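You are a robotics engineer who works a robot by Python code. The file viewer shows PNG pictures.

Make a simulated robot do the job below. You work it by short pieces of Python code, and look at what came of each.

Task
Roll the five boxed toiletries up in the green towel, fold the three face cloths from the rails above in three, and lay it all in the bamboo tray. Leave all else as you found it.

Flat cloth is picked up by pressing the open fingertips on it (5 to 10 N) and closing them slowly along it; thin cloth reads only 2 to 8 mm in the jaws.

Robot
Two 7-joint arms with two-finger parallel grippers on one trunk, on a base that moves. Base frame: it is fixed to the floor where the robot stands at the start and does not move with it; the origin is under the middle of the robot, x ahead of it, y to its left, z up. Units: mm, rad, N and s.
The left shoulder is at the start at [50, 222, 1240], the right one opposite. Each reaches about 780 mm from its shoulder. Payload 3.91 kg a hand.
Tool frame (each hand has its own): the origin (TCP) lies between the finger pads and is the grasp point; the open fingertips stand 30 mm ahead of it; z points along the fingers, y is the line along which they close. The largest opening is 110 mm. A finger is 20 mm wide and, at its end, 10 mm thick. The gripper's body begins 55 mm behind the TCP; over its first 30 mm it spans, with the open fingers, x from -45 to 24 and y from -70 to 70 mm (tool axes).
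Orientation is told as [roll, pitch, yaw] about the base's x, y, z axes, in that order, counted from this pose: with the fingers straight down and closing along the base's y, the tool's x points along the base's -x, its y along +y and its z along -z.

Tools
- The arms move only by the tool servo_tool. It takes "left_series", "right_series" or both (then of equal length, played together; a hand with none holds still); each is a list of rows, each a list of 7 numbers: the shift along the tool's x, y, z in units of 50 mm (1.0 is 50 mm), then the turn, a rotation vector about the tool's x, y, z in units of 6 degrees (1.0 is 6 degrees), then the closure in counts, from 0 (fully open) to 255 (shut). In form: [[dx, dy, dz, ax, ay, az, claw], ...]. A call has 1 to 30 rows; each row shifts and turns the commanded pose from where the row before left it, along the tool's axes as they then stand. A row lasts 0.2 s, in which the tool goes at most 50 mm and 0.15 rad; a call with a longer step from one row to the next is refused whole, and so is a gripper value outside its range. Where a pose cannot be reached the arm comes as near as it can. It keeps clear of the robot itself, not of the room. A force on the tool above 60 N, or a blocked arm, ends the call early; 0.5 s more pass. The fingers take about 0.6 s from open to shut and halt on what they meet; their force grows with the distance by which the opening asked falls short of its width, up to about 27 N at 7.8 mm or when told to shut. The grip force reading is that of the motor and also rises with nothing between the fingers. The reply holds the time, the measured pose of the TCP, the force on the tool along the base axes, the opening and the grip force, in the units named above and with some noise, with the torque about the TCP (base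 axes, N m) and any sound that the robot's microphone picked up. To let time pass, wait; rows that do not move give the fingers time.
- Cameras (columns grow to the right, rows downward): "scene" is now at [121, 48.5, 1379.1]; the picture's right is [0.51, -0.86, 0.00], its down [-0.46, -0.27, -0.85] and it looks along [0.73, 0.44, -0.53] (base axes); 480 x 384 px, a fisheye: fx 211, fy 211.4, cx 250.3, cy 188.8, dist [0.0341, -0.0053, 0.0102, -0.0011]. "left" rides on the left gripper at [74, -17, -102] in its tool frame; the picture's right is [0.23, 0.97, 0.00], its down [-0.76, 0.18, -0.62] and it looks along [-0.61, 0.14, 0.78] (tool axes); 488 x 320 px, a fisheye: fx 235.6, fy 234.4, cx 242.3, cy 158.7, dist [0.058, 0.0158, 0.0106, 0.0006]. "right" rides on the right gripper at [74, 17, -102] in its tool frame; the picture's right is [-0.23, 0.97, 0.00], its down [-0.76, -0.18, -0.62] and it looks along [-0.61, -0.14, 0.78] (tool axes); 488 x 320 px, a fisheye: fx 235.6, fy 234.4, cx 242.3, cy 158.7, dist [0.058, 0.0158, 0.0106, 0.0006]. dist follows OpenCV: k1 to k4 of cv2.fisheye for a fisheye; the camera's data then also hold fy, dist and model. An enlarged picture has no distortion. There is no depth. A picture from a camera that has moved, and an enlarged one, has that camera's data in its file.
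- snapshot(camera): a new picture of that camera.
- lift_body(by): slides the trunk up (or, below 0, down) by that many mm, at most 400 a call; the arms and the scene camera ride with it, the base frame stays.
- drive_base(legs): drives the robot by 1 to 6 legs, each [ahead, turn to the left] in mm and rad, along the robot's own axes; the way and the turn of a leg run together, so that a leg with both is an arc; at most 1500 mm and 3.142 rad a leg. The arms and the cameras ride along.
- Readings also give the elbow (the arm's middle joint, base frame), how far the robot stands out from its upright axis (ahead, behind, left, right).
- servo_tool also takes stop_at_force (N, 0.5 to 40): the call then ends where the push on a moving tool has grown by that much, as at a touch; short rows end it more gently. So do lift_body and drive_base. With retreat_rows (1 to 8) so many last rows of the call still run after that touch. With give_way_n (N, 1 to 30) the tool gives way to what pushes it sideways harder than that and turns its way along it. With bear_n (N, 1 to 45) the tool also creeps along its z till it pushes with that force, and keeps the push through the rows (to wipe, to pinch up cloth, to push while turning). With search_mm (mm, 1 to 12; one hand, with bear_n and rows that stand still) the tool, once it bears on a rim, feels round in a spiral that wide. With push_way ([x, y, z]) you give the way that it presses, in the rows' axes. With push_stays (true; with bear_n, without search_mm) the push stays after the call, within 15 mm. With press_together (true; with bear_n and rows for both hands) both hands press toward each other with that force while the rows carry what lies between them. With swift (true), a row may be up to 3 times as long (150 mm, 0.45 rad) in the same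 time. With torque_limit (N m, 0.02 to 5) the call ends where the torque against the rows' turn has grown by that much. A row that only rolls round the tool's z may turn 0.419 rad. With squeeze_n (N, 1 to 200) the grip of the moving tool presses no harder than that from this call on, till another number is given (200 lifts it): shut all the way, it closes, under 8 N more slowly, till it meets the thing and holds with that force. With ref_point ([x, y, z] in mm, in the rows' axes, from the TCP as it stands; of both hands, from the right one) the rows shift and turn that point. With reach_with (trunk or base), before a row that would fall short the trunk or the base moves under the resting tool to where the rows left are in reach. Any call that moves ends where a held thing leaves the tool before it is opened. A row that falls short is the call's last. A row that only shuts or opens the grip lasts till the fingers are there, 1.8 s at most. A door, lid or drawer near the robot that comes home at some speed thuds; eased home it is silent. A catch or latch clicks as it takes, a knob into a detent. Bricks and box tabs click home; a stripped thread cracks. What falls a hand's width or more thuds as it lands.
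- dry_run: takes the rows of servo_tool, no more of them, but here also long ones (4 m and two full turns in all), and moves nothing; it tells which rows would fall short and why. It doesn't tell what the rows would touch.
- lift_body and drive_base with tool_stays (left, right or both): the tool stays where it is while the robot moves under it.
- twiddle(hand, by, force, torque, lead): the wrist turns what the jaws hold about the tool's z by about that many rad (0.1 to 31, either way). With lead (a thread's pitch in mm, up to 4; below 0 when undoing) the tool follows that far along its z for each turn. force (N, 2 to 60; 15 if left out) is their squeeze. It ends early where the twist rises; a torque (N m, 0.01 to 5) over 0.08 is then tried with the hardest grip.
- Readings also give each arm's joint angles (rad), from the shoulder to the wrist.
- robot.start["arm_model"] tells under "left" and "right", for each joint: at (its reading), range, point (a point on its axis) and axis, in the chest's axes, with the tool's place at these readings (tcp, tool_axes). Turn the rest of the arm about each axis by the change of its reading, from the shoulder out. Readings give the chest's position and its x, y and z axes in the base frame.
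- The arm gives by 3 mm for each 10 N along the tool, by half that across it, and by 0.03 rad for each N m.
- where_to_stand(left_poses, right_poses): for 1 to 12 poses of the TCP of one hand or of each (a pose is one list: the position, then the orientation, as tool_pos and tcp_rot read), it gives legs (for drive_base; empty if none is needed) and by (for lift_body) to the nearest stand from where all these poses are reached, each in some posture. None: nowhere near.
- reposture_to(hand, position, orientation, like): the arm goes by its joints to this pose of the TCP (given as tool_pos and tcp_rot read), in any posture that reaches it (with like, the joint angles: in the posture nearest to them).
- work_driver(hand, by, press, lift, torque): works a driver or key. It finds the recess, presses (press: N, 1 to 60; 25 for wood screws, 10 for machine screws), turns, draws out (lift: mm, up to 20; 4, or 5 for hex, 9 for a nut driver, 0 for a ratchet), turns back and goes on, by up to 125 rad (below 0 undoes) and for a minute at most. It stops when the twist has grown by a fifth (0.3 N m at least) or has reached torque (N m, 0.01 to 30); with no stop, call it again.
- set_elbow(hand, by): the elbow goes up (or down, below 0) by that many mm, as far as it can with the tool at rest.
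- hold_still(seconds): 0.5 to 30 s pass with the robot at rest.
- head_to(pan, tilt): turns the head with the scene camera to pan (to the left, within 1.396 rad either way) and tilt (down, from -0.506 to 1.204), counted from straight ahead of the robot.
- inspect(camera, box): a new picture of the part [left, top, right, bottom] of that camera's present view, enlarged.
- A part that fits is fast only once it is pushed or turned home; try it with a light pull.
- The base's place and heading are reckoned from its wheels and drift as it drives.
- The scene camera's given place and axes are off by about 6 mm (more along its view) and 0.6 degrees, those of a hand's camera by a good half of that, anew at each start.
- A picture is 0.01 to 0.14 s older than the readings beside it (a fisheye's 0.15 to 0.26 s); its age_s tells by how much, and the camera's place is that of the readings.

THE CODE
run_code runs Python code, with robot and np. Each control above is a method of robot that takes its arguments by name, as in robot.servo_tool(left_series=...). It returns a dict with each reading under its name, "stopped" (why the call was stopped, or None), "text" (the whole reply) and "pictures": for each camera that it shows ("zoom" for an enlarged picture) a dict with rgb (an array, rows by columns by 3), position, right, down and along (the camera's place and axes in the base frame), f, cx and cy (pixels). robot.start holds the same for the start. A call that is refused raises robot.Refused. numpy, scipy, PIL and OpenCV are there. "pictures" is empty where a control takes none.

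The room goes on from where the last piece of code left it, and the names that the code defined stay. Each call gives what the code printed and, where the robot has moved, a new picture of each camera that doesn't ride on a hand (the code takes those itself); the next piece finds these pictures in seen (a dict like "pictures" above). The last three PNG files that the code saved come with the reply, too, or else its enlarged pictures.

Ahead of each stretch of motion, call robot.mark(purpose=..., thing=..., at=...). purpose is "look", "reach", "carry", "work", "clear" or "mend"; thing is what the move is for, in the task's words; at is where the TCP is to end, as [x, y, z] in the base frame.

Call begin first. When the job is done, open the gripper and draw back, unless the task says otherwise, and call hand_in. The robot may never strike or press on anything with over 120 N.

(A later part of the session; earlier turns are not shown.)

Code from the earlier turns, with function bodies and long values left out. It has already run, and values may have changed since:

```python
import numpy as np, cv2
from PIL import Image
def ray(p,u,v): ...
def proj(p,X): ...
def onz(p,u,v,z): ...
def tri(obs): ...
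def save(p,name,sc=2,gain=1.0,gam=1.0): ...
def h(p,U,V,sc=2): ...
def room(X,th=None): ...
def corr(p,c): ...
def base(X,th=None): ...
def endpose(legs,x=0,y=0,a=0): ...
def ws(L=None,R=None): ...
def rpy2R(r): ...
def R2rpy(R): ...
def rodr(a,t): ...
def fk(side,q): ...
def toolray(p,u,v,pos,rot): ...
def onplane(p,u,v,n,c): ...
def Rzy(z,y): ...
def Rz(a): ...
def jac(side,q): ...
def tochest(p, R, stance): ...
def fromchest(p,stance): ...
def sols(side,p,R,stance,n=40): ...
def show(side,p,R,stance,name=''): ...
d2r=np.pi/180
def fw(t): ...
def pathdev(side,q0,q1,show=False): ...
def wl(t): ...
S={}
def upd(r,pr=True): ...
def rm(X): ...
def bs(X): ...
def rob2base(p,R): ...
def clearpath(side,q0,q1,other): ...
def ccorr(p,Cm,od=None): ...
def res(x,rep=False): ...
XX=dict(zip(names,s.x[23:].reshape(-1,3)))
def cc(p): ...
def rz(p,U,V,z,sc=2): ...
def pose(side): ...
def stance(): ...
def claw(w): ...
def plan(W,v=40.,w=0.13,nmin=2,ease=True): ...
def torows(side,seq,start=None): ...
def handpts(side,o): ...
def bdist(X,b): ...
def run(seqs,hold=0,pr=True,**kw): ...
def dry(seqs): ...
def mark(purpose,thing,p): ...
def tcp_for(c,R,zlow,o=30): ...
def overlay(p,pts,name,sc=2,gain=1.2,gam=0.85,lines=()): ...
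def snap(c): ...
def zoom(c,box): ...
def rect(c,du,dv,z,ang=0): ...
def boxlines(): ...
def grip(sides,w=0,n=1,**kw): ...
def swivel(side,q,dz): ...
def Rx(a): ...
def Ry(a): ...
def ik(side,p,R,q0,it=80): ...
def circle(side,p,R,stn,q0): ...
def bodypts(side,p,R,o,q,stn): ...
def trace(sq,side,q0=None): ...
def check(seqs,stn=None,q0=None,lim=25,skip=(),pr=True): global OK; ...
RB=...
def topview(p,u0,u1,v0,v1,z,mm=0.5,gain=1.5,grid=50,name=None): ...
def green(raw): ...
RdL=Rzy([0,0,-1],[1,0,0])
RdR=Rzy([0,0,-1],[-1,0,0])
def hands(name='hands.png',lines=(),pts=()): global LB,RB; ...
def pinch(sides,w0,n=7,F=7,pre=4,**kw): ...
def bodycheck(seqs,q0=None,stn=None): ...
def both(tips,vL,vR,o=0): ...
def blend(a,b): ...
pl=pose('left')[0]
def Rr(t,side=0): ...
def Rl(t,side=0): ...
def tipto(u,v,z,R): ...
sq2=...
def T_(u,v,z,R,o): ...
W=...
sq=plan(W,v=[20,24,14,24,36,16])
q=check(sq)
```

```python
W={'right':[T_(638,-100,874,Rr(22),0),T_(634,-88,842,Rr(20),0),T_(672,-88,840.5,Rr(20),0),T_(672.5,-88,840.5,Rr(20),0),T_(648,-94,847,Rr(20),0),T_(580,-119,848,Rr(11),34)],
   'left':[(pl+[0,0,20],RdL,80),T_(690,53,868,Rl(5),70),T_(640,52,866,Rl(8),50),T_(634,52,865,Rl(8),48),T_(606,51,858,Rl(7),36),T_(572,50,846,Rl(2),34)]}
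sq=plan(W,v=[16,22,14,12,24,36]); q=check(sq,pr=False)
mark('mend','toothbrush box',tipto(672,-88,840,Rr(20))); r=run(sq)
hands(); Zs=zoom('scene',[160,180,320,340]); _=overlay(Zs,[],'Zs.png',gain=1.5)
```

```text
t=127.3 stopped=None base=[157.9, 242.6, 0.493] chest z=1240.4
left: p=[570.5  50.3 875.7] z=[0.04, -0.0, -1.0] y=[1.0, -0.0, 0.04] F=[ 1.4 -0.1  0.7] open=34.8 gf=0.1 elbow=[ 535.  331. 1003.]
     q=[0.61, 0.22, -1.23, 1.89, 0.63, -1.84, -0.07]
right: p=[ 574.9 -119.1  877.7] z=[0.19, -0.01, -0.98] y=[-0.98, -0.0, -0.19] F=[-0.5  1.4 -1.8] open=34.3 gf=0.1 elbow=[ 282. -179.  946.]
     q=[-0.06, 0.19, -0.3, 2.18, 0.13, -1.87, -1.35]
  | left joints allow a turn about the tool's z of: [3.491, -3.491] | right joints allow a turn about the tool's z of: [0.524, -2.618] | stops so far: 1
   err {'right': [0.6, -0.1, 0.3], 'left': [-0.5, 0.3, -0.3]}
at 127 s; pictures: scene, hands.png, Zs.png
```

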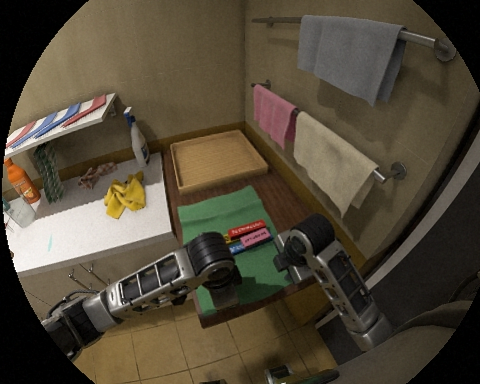

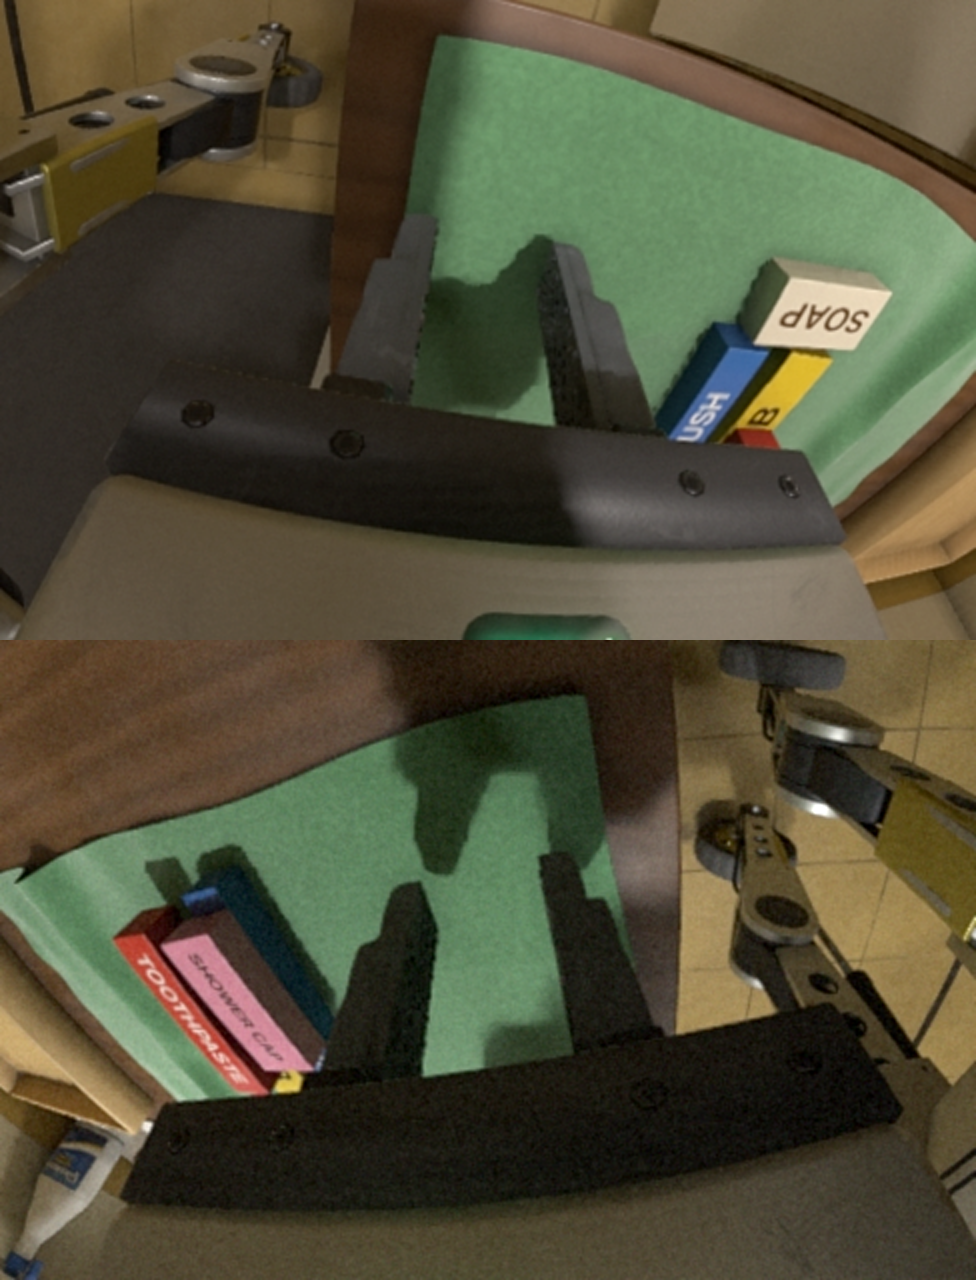

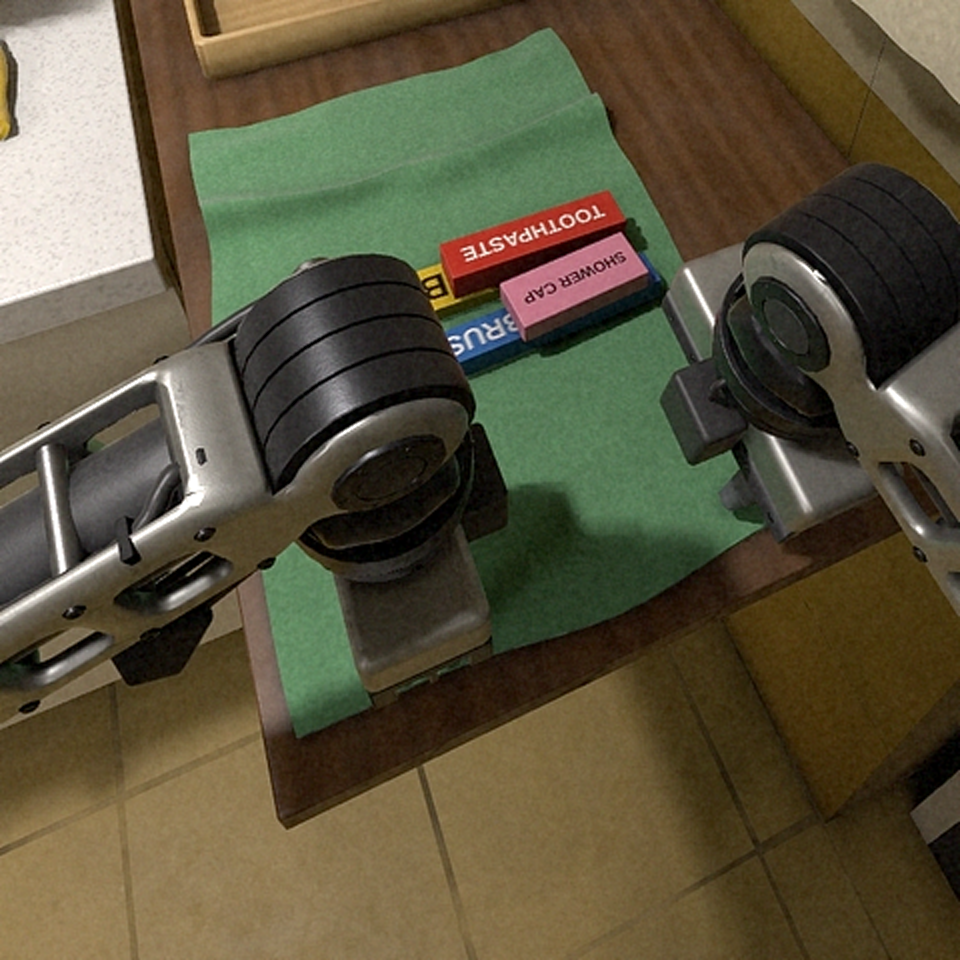

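```python
print('paste',[rz(Zs,*x,863).round(1).tolist() for x in((440,246),(453,270),(626,212),(611,191))])
print('cap',[rz(Zs,*x,863).round(1).tolist() for x in((500,284),(520,319),(650,268),(625,232))])
print('brush',rz(Zs,472,378,833),rz(Zs,664,294,833),rz(LB,714,323,833))
mark('work','green towel',[565,-121,862])
r=upd(robot.set_elbow(hand='right',by=20),False); print(rm(S['right_elbow']))
sq=plan({'right':[T_(566,-121,835.5,Rr(1.5),34)],'left':[T_(566,50,835,Rl(0),34)]},v=8); check(sq)
r=run(sq,pr=False); print(pose('left')[0],pose('right')[0],S['left_wrist_force'],S['right_wrist_force'],rm(S['right_elbow']),S['right_joint angles'],r['stopped'])
if not r['stopped']:
    r=pinch(['left','right'],34,n=6,F=6,pre=2,squeeze_n=200)
hands()
```

```text
paste [[747.2, -22.2, 863.0], [728.3, -24.0, 863.0], [728.0, -135.3, 863.0], [746.3, -133.8, 863.0]]
cap [[709.0, -45.9, 863.0], [683.4, -48.1, 863.0], [686.0, -130.5, 863.0], [714.7, -128.2, 863.0]]
brush [676.  -15.8 833. ] [ 683.8 -141.4  833. ] [677.   29.2 833. ]
[ 297.5 -241.7  964. ]
right rows 4 ikerr 0.0 margin 0.1 J 6 q [0.11, 0.45, -0.51, 2.09, 0.46, -1.91, -1.04] elbow [ 319. -254.  971.]
     {('tip', 'table'): (4.8, 3)}
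left rows 4 ikerr 0.0001 margin 0.17 J 6 q [0.59, 0.22, -1.23, 1.86, 0.65, -1.82, -0.08] elbow [531. 331. 999.]
     {('tip', 'table'): (5.0, 3)}
[565.7  50.1 865. ] [ 565.6 -120.5  864.9] [0.4, 1.6, 0.1] [0.8, 0.0, 1.0] [ 311.7 -236.   963. ] [0.077, 0.38, -0.445, 2.087, 0.403, -1.934, -1.115] None
t=132.9 stopped=None base=[157.9, 242.6, 0.493] chest z=1240.2
left: p=[566.   49.3 861.5] z=[-0.0, 0.0, -1.0] y=[1.0, -0.0, -0.0] F=[0.2 0.9 6.4] open=3.2 gf=27.0 elbow=[531. 330. 999.]
     q=[0.59, 0.22, -1.23, 1.85, 0.65, -1.81, -0.09]
right: p=[ 565.1 -120.2  862.8] z=[0.03, 0.01, -1.0] y=[-1.0, -0.0, -0.03] F=[ 0.4 -0.3  5.6] open=3.2 gf=27.1 elbow=[ 310. -236.  963.]
     q=[0.07, 0.38, -0.45, 2.09, 0.4, -1.92, -1.11]
  | left joints allow a turn about the tool's z of: [3.316, -1.92] | right joints allow a turn about the tool's z of: [1.396, -2.443] | stops so far: 1
at 133 s; pictures: scene, hands.png
```

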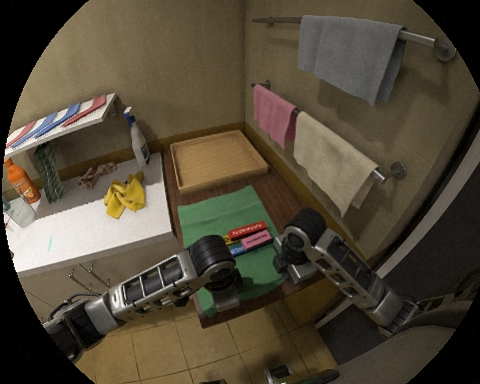

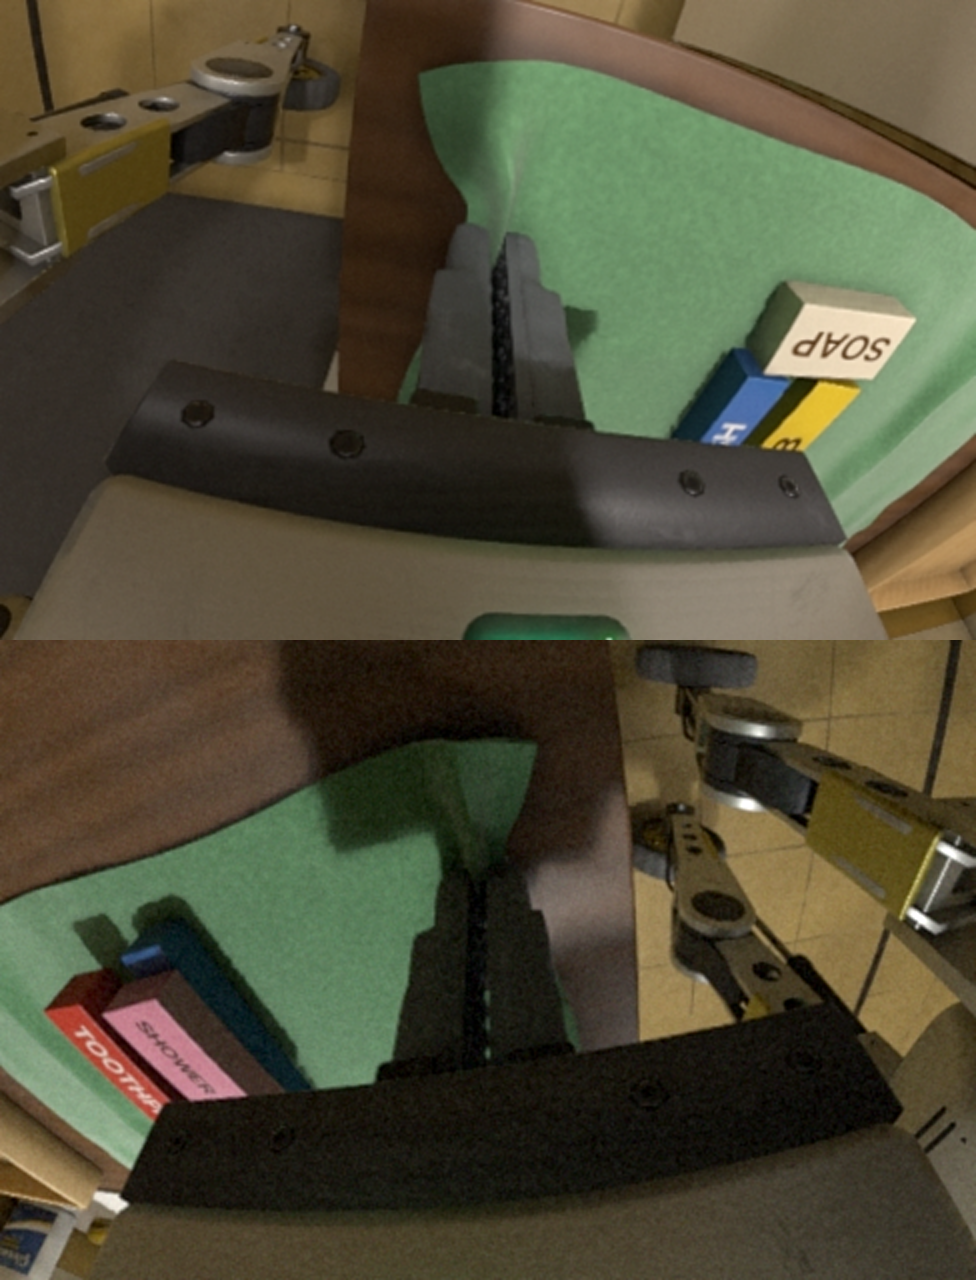

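```python
print('brush',rz(LB,731,349,833),rz(RB,181,897-640,833),'soap',rz(LB,806,298,849),rz(LB,914,319,849),'paste far top',rz(RB,48,1009-640,863),'cap near top',rz(RB,140,1003-640,863))
W=both([(573,848,7),(598,886,16),(648,908,19),(704,898,14),(742,869,6)],48,-122)
sq=plan(W,v=[20,34,38,36,26]); q=check(sq); bodycheck(sq); trace(sq,'right')
```

```text
brush [670.5  29.4 833. ] [ 672.6 -145.4  833. ] soap [671.9  68.  849. ] [732.7  72.4 849. ] paste far top [ 748.4 -128.8  863. ] cap near top [ 690.7 -123.3  863. ]
left rows 9 ikerr 0.0001 margin 0.1 J 6 q [0.9, 0.17, -1.13, 1.4, 0.77, -1.66, -0.4] elbow [ 595.  308. 1063.]
     {('tip', 'table'): (7.2, 0)}
right rows 9 ikerr 0.0001 margin 0.12 J 6 q [0.59, 0.21, -0.5, 1.5, 0.43, -1.82, -1.23] elbow [ 456. -208. 1006.]
     {('tip', 'table'): (7.7, 0), ('cam', 'cream'): (18.0, 3), ('fore', 'cream'): (17.9, 8)}
  torso left {}
  torso right {}
[ 566. -121.  868.] [0.07, 0.42, -0.46, 2.12, 0.41, -1.89, -1.08] [ 308. -246.  967.] 0.0
[ 572. -122.  886.] [0.06, 0.44, -0.45, 2.19, 0.38, -1.86, -1.07] [ 305. -250.  968.] 0.0
[ 591. -122.  916.] [0.09, 0.44, -0.44, 2.26, 0.35, -1.85, -1.07] [ 314. -252.  970.] 0.0
[ 624. -122.  934.] [0.21, 0.4, -0.44, 2.19, 0.37, -1.87, -1.09] [ 346. -246.  972.] 0.0
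[ 660. -122.  935.] [0.32, 0.35, -0.45, 2.05, 0.38, -1.86, -1.12] [ 379. -238.  978.] 0.0
[ 694. -122.  928.] [0.43, 0.3, -0.47, 1.87, 0.4, -1.85, -1.16] [ 410. -228.  987.] 0.0
[ 719. -122.  917.] [0.51, 0.26, -0.48, 1.69, 0.42, -1.85, -1.19] [ 435. -219.  996.] 0.0
[ 734. -122.  905.] [0.57, 0.23, -0.49, 1.56, 0.43, -1.83, -1.22] [ 450. -212. 1003.] 0.0
[ 739. -122.  899.] [0.59, 0.21, -0.5, 1.5, 0.43, -1.82, -1.23] [ 456. -208. 1006.] 0.0
at 133 s; pictures: none, as the robot has not moved
```

```python
W=both([(573,848,8),(598,886,18),(650,908,21),(708,898,15),(750,868,5)],48,-122)
sq=plan(W,v=[20,34,38,36,24]); q=check(sq)
mark('work','green towel',W['right'][-1][0]); r=run(sq)
hands(); Zs=zoom('scene',[170,170,300,300]); _=overlay(Zs,[],'Zs.png',gain=1.5)
```

```text
left rows 10 ikerr 0.0001 margin 0.1 J 6 q [0.92, 0.16, -1.13, 1.34, 0.79, -1.65, -0.43] elbow [ 598.  304. 1068.]
     {('tip', 'table'): (6.0, 0)}
right rows 10 ikerr 0.0001 margin 0.12 J 6 q [0.62, 0.2, -0.5, 1.43, 0.43, -1.81, -1.25] elbow [ 465. -205. 1012.]
     {('tip', 'table'): (6.5, 0), ('cam', 'cream'): (18.0, 4), ('fore', 'cream'): (13.0, 9)}
t=135.4 stopped=None base=[157.9, 242.6, 0.493] chest z=1240.3
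left: p=[747.   48.4 895.6] z=[0.09, -0.0, -1.0] y=[1.0, 0.0, 0.09] F=[-0.5 -1.4  1.7] open=3.0 gf=26.8 elbow=[ 593.  301. 1059.]
     q=[0.88, 0.15, -1.08, 1.35, 0.74, -1.66, -0.45]
right: p=[ 748.5 -122.1  898.4] z=[0.09, 0.0, -1.0] y=[-1.0, -0.0, -0.09] F=[-0.8  2.8  5. ] open=3.2 gf=26.9 elbow=[ 466. -203. 1011.]
     q=[0.62, 0.19, -0.49, 1.43, 0.42, -1.82, -1.26]
  | left joints allow a turn about the tool's z of: [2.793, -4.014] | right joints allow a turn about the tool's z of: [3.142, -2.094] | stops so far: 1
   err {'left': [-0.4, 0.4, -2.3], 'right': [1.1, -0.1, 0.5]}
at 136 s; pictures: scene, hands.png, Zs.png
```

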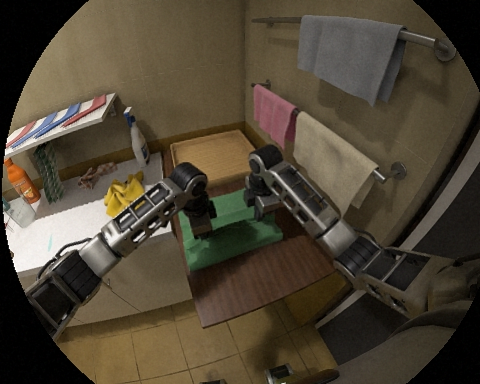

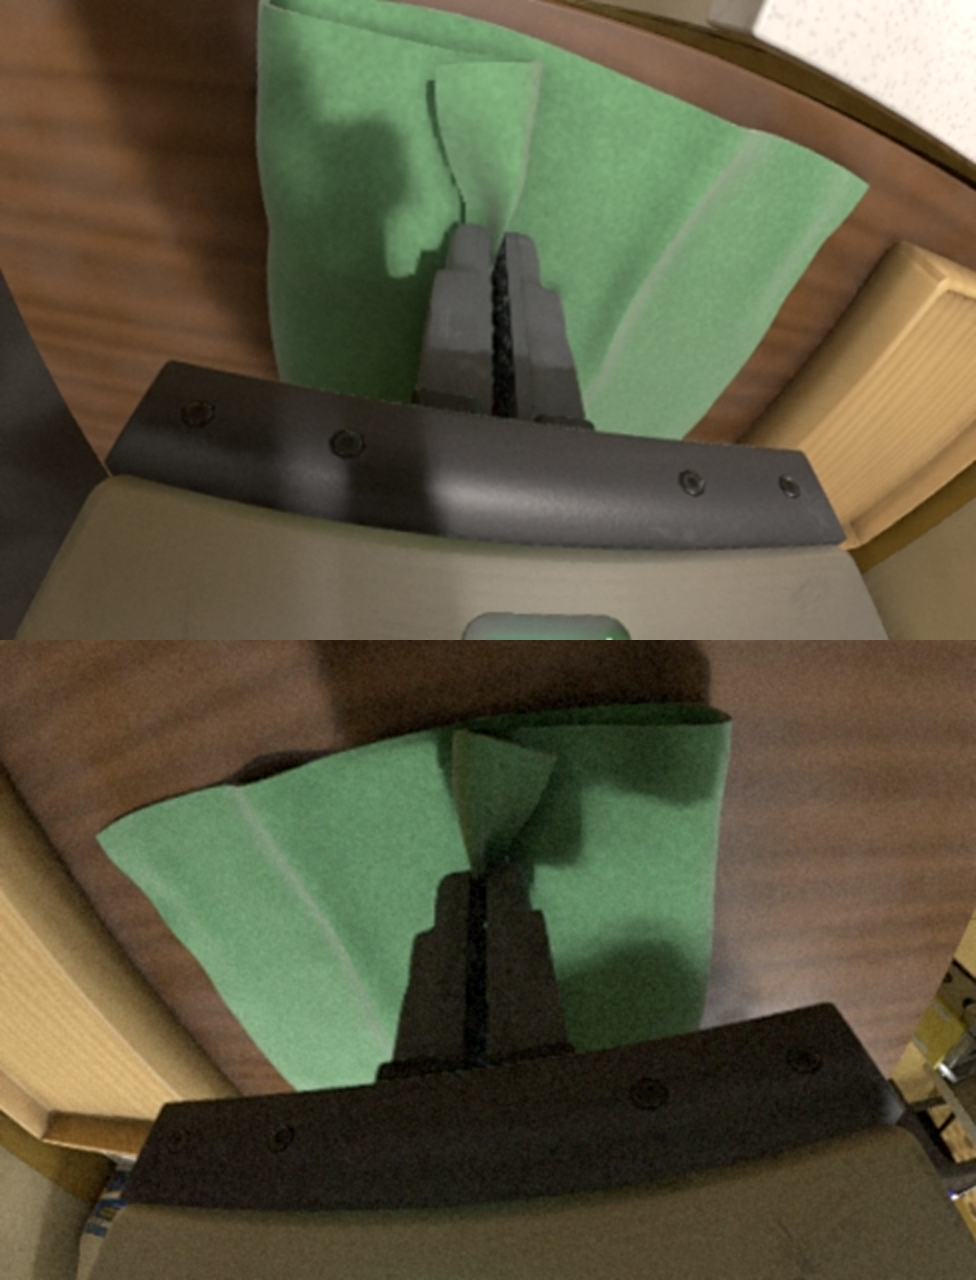

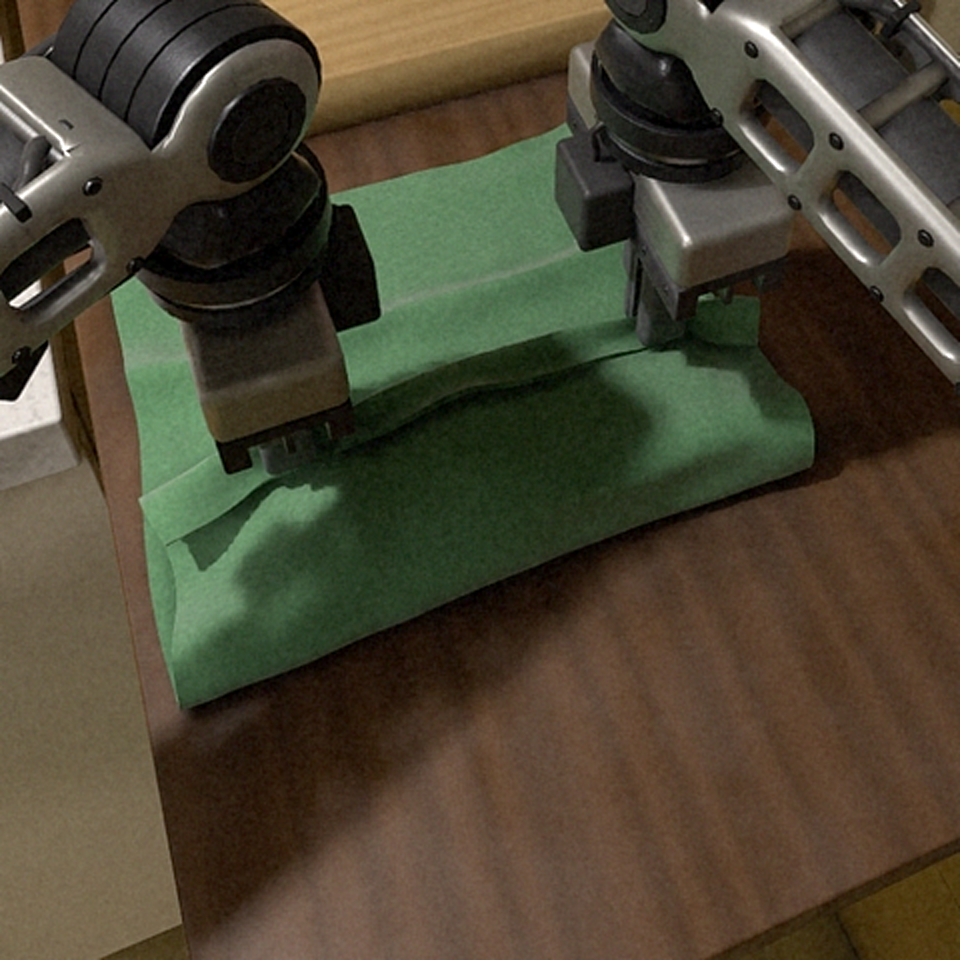

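```python
for x in((181,708),(400,612),(600,535),(813,465)): print(rz(Zs,*x,840))
print('L',rz(LB,258,100,840),rz(LB,272,330,840),'R',rz(RB,731,720-640,840),rz(RB,705,1020-640,840))
print('far corners',rz(LB,868,185,833),rz(RB,97,835-640,833))
```

```text
[669.5 112.4 840. ]
[675.3  24.6 840. ]
[676.6 -62.8 840. ]
[ 672.6 -162.3  840. ]
L [667.1  78.5 840. ] [669.6 -21.8 840. ] R [ 662.  -158.6  840. ] [665.2 -17.4 840. ]
far corners [924.1 103.  833. ] [ 935.2 -173.7  833. ]
at 136 s; pictures: none, as the robot has not moved
```

```python
W={'left':[T_(755,48,864,Rl(4),13),T_(758,48,863,Rl(4),13),T_(782,48,858,Rl(2),13),T_(806,48,864,Rl(2),22)],
   'right':[T_(755,-122,871,Rr(4),13),T_(758,-122,871,Rr(4),13),T_(782,-122,866,Rr(2),13),T_(806,-122,868,Rr(2),22)]}
sq=plan(W,v=[3,2,12,14],ease=False); q=check(sq)
mark('clear','green towel',W['right'][-1][0])
if OK: r=run(sq)
hands(); Zs=zoom('scene',[170,170,300,300]); _=overlay(Zs,[],'Zs.png',gain=1.5)
```

```text
left rows 8 ikerr 0.0001 margin 0.35 J 6 q [1.01, 0.04, -1.04, 0.96, 0.81, -1.58, -0.67] elbow [ 609.  266. 1090.]
     {}
right rows 8 ikerr 0.0001 margin 0.18 J 6 q [0.84, 0.08, -0.5, 1.01, 0.42, -1.71, -1.34] elbow [ 517. -179. 1055.]
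     {('cam', 'cream'): (21.4, 1), ('fore', 'cream'): (8.6, 4), ('elbow', 'cream'): (15.7, 7)}
t=137.8 stopped=None base=[157.8, 242.6, 0.493] chest z=1240.2
left: p=[804.9  48.8 893.9] z=[0.04, 0.0, -1.0] y=[1.0, -0.0, 0.03] F=[-1.8 -0.4 -1.5] open=22.4 gf=0.0 elbow=[ 610.  267. 1089.]
     q=[1.0, 0.04, -1.04, 0.96, 0.8, -1.58, -0.67]
right: p=[ 804.  -122.3  894.5] z=[0.03, -0.0, -1.0] y=[-1.0, 0.0, -0.03] F=[-0.8 -0.4 -1.8] open=22.4 gf=0.1 elbow=[ 517. -179. 1055.]
     q=[0.84, 0.08, -0.51, 1.0, 0.42, -1.71, -1.34]
  | left joints allow a turn about the tool's z of: [2.443, -4.014] | right joints allow a turn about the tool's z of: [4.014, -1.92] | stops so far: 1
   err {'left': [-0.0, 0.8, -0.1], 'right': [-0.9, -0.3, -3.5]}
at 139 s; pictures: scene, hands.png, Zs.png
```

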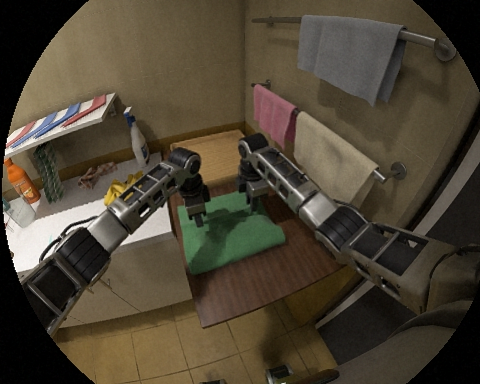

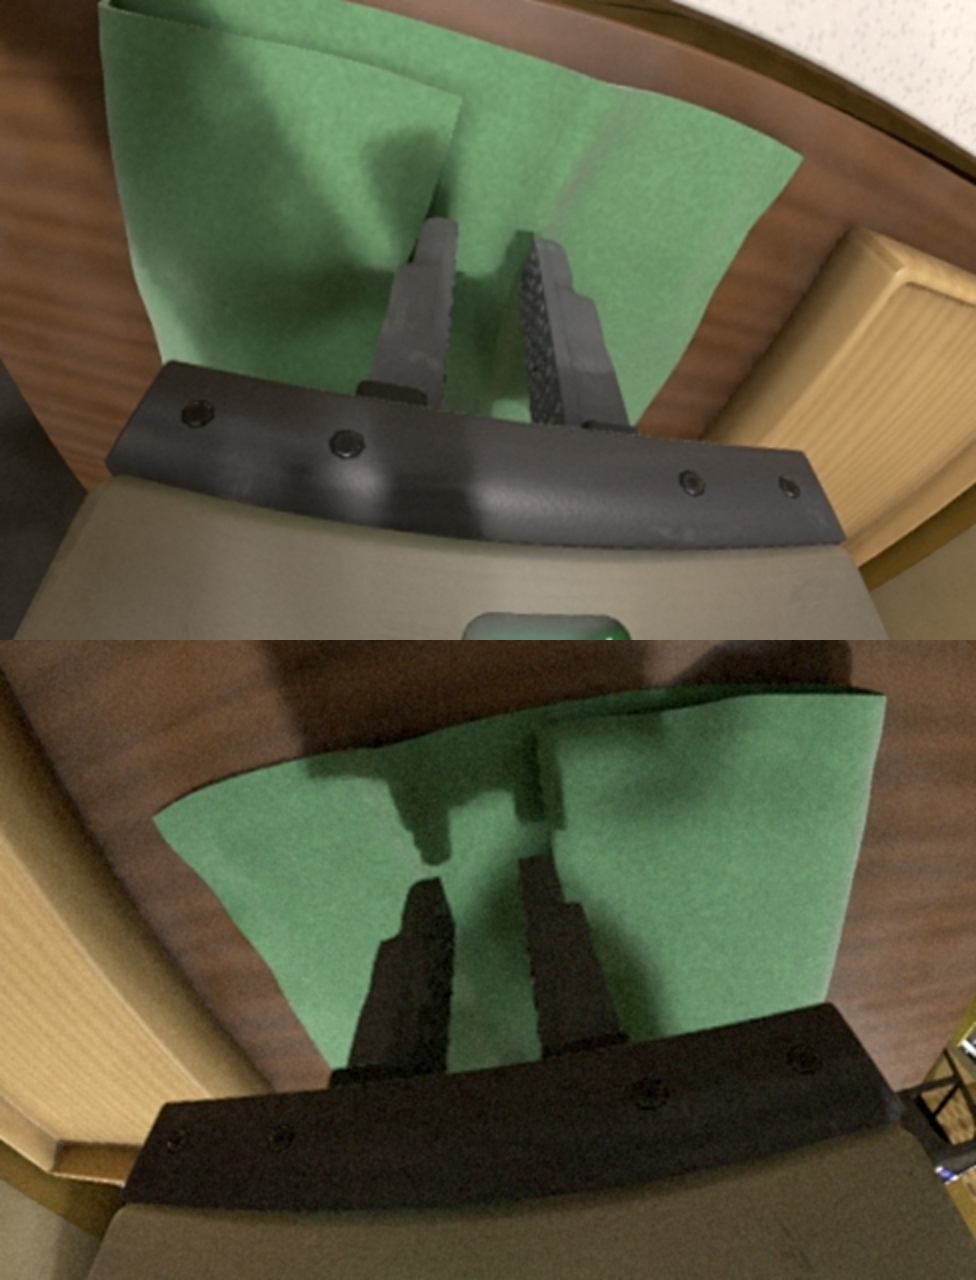

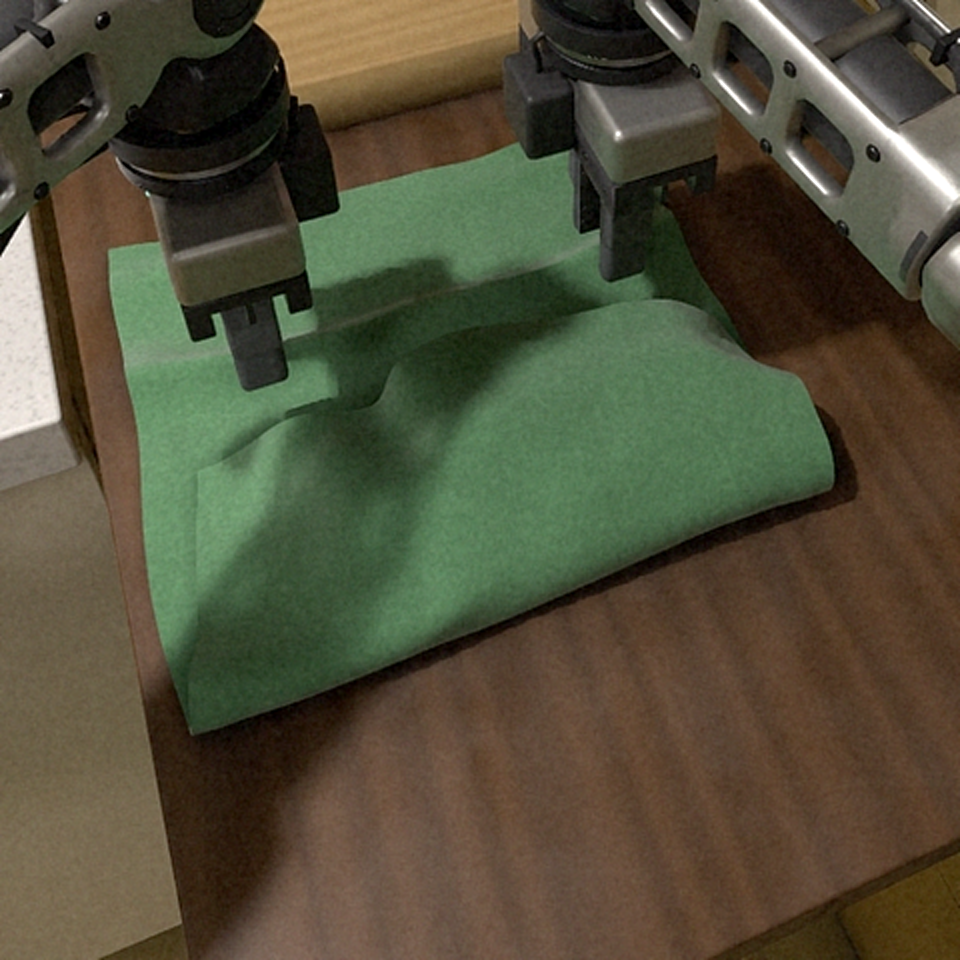

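```python
mark('reach','green towel',[900,-120,865])
r=upd(robot.drive_base(legs=[[102,0.028]]))
hands(); Zs=zoom('scene',[165,195,305,335]); _=overlay(Zs,[rm(XX['tray NL top'])],'Zs.png',gain=1.5)
raw,U,V=topview(LB,840,980,-40,140,833,gain=1.1,name='tvL.png'); g=green(cv2.GaussianBlur(raw,(5,5),0))
print([(v,U[g[:,j],j].max()) for v in(100,90,70,60) for j in [np.argmin(abs(V[0]-v))]])
raw,U,V=topview(RB,840,980,-200,-40,833,gain=1.1); g=green(cv2.GaussianBlur(raw,(5,5),0))
print([(v,U[g[:,j],j].max()) for v in(-160,-150,-140,-130,-120) for j in [np.argmin(abs(V[0]-v))]])
```

```text
t=140.4 stopped=None base=[248.1, 289.6, 0.519] chest z=1240.2
left: p=[906.8  50.1 893.7] z=[0.04, 0.01, -1.0] y=[1.0, 0.02, 0.04] F=[ 0.5 -0.6 -0.5] open=22.4 gf=0.1 elbow=[ 705.  262. 1089.]
     q=[1.0, 0.04, -1.04, 0.96, 0.8, -1.58, -0.67]
right: p=[ 910.9 -120.8  894.1] z=[0.03, 0.0, -1.0] y=[-1.0, -0.03, -0.03] F=[-0.5 -1.8 -1.1] open=22.4 gf=0.0 elbow=[ 625. -185. 1055.]
     q=[0.84, 0.08, -0.51, 1.0, 0.42, -1.71, -1.34]
  | stops so far: 1
[(100, np.float64(921.0)), (90, np.float64(919.5)), (70, np.float64(914.5)), (60, np.float64(913.5))]
[(-160, np.float64(925.5)), (-150, np.float64(922.0)), (-140, np.float64(919.0)), (-130, np.float64(916.5)), (-120, np.float64(915.0))]
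at 141 s; pictures: scene, hands.png, Zs.png, tvL.png
```

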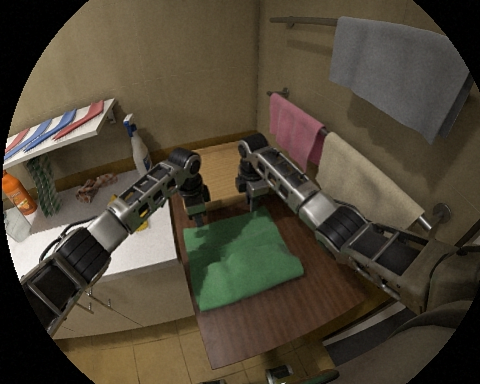

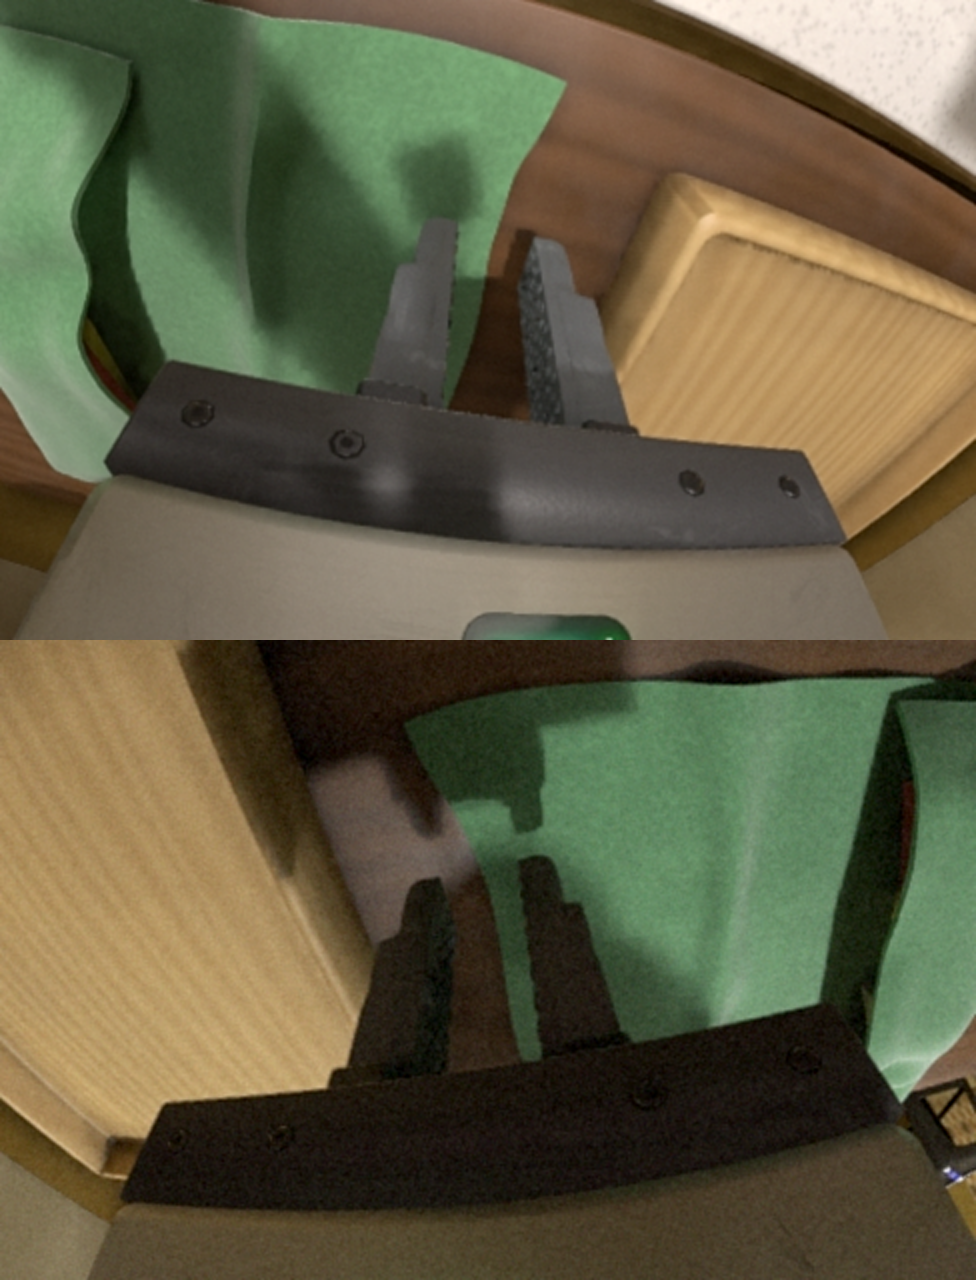

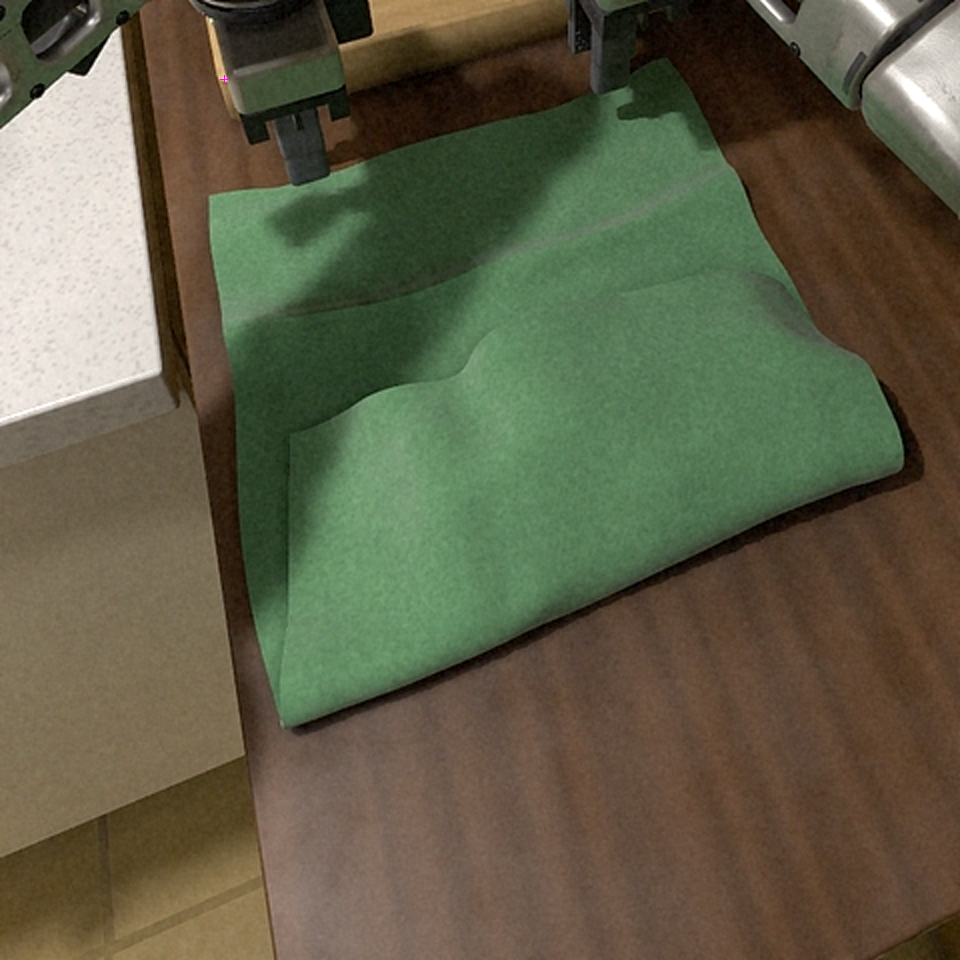

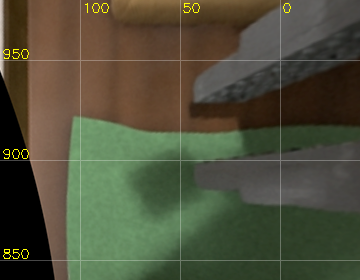

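```python
print('paste far face',rz(RB,906,800-640,850),rz(LB,100,345,842))
sq=plan({'left':[T_(896,50,846,Rl(1),30),T_(894,50,835,Rl(0),30)],'right':[T_(898,-120,846,Rr(1),30),T_(895.5,-120,835.5,Rr(0),30)]},v=[14,9]); check(sq)
mark('work','green towel',[895,-120,862])
r=run(sq,pr=False); print(pose('left')[0],pose('right')[0],S['left_wrist_force'],S['right_wrist_force'],r['stopped'])
if not r['stopped']: r=pinch(['left','right'],30,n=5,F=6,pre=2)
hands(); Zs=zoom('scene',[165,195,305,335]); _=overlay(Zs,[],'Zs.png',gain=1.5)
```

```text
paste far face [ 751.2 -129.5  850. ] [729.7 -54.5 842. ]
left rows 5 ikerr 0.0001 margin 0.43 J 6 q [0.96, 0.03, -1.06, 0.93, 0.81, -1.54, -0.7] elbow [ 698.  261. 1077.]
     {('tip', 'table'): (5.0, 4)}
right rows 5 ikerr 0.0 margin 0.3 J 6 q [0.78, 0.08, -0.51, 1.0, 0.41, -1.68, -1.32] elbow [ 614. -185. 1042.]
     {('fore', 'cream'): (10.4, 1), ('elbow', 'cream'): (-8.0, 1), ('upper', 'cream'): (10.2, 0), ('upper', 'rail'): (17.5, 0), ('tip', 'table'): (5.5, 4)}
[893.1  50.2 865.4] [ 894.6 -120.5  865.9] [-0.5, 1.3, 0.2] [-0.3, -0.8, -1.1] None
t=150.5 stopped=None base=[248.5, 289.8, 0.519] chest z=1240.2
left: p=[892.8  49.7 861.4] z=[-0.0, 0.01, -1.0] y=[1.0, -0.0, -0.0] F=[0.5 2.9 6. ] open=5.7 gf=2.3 elbow=[ 697.  259. 1076.]
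     q=[0.96, 0.02, -1.06, 0.92, 0.8, -1.54, -0.7]
right: p=[ 894.9 -120.2  863.1] z=[-0.0, 0.0, -1.0] y=[-1.0, -0.0, -0.0] F=[-1.1 -0.   6.2] open=3.2 gf=27.0 elbow=[ 614. -185. 1041.]
     q=[0.78, 0.09, -0.52, 0.99, 0.42, -1.67, -1.32]
  | left joints allow a turn about the tool's z of: [2.443, -4.014] | right joints allow a turn about the tool's z of: [4.189, -1.92] | stops so far: 1
at 151 s; pictures: scene, hands.png, Zs.png
```

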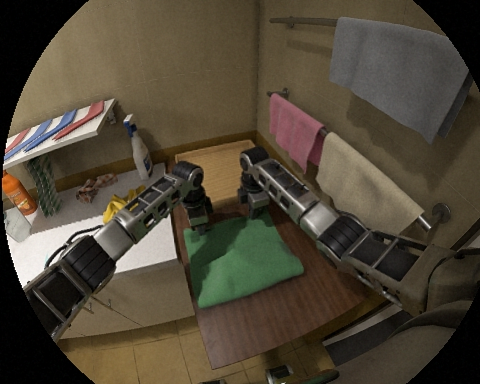

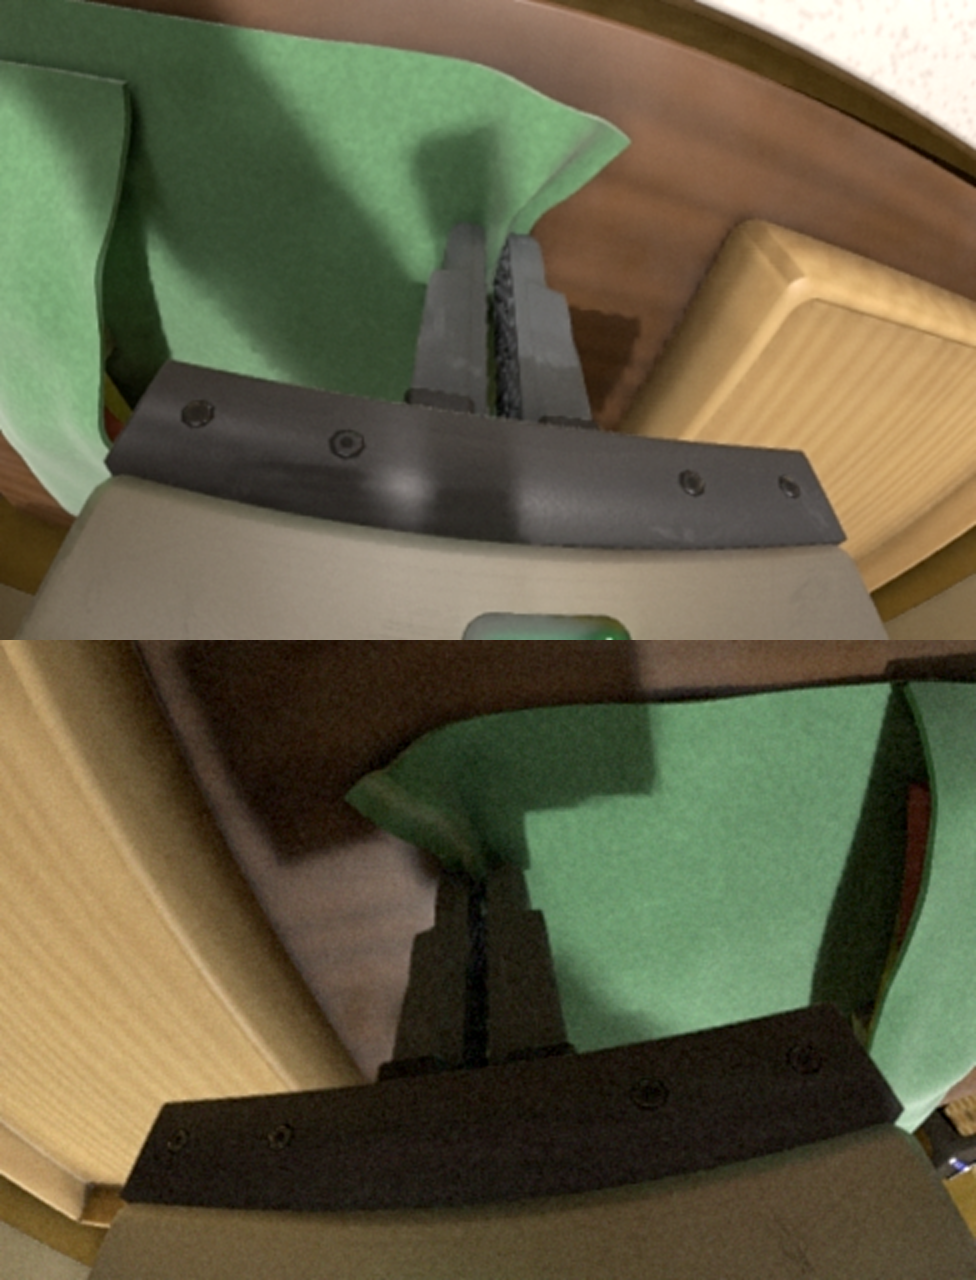

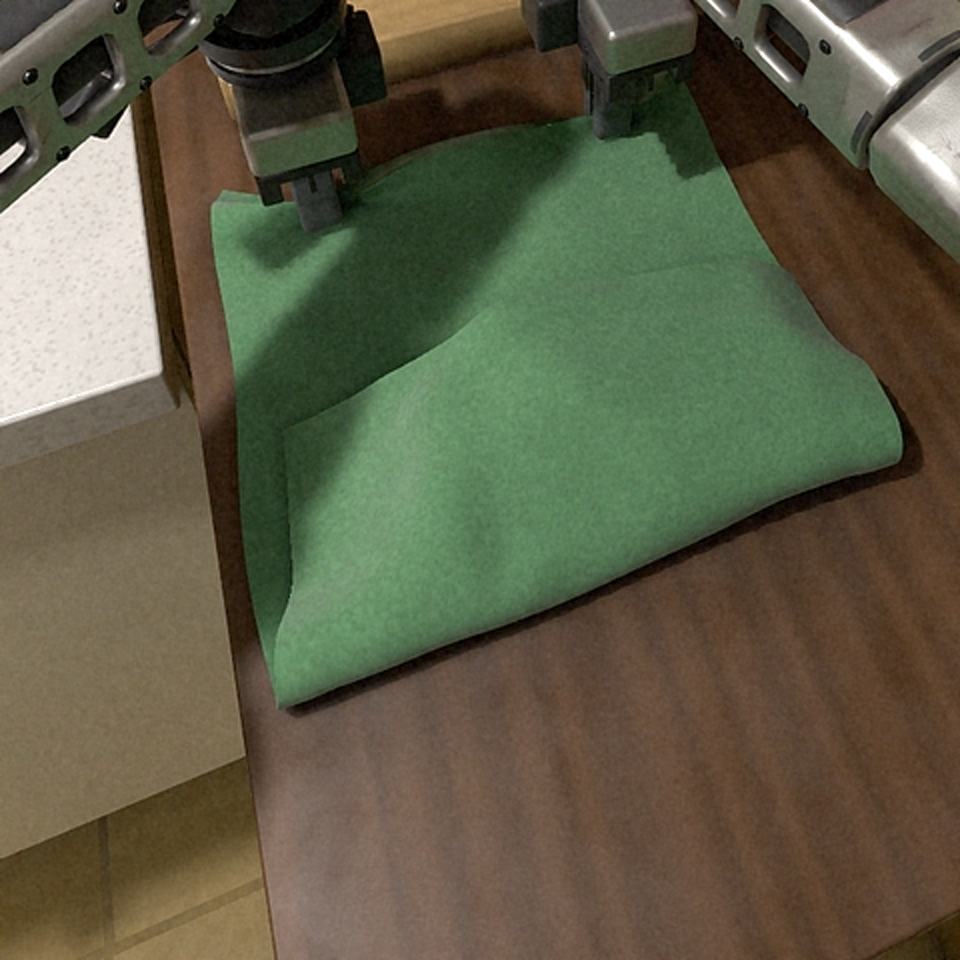

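```python
Zc=zoom('scene',[185,250,245,310]); im=Zc['rgb'].astype(float); g=im[...,1]
g=cv2.GaussianBlur(g,(0,0),2.0); g=np.clip((g-np.percentile(g,30))/(np.percentile(g,99.5)-np.percentile(g,30)),0,1)*255
Image.fromarray(np.hstack([overlay(Zc,[],None,sc=2,gain=1.5),cv2.resize(np.dstack([g]*3).astype(np.uint8),None,fx=2,fy=2)])[::1,:]).resize((1440,720)).save('c.png')
raw,U,V=topview(Zs,620,940,-200,140,848,name='tv.png')
Zl=zoom('left',[0,0,160,260]); _=overlay(Zl,[],'Zl.png',gain=1.5,gam=0.6)
```

```text
at 151 s; pictures: c.png, tv.png, Zl.png
```

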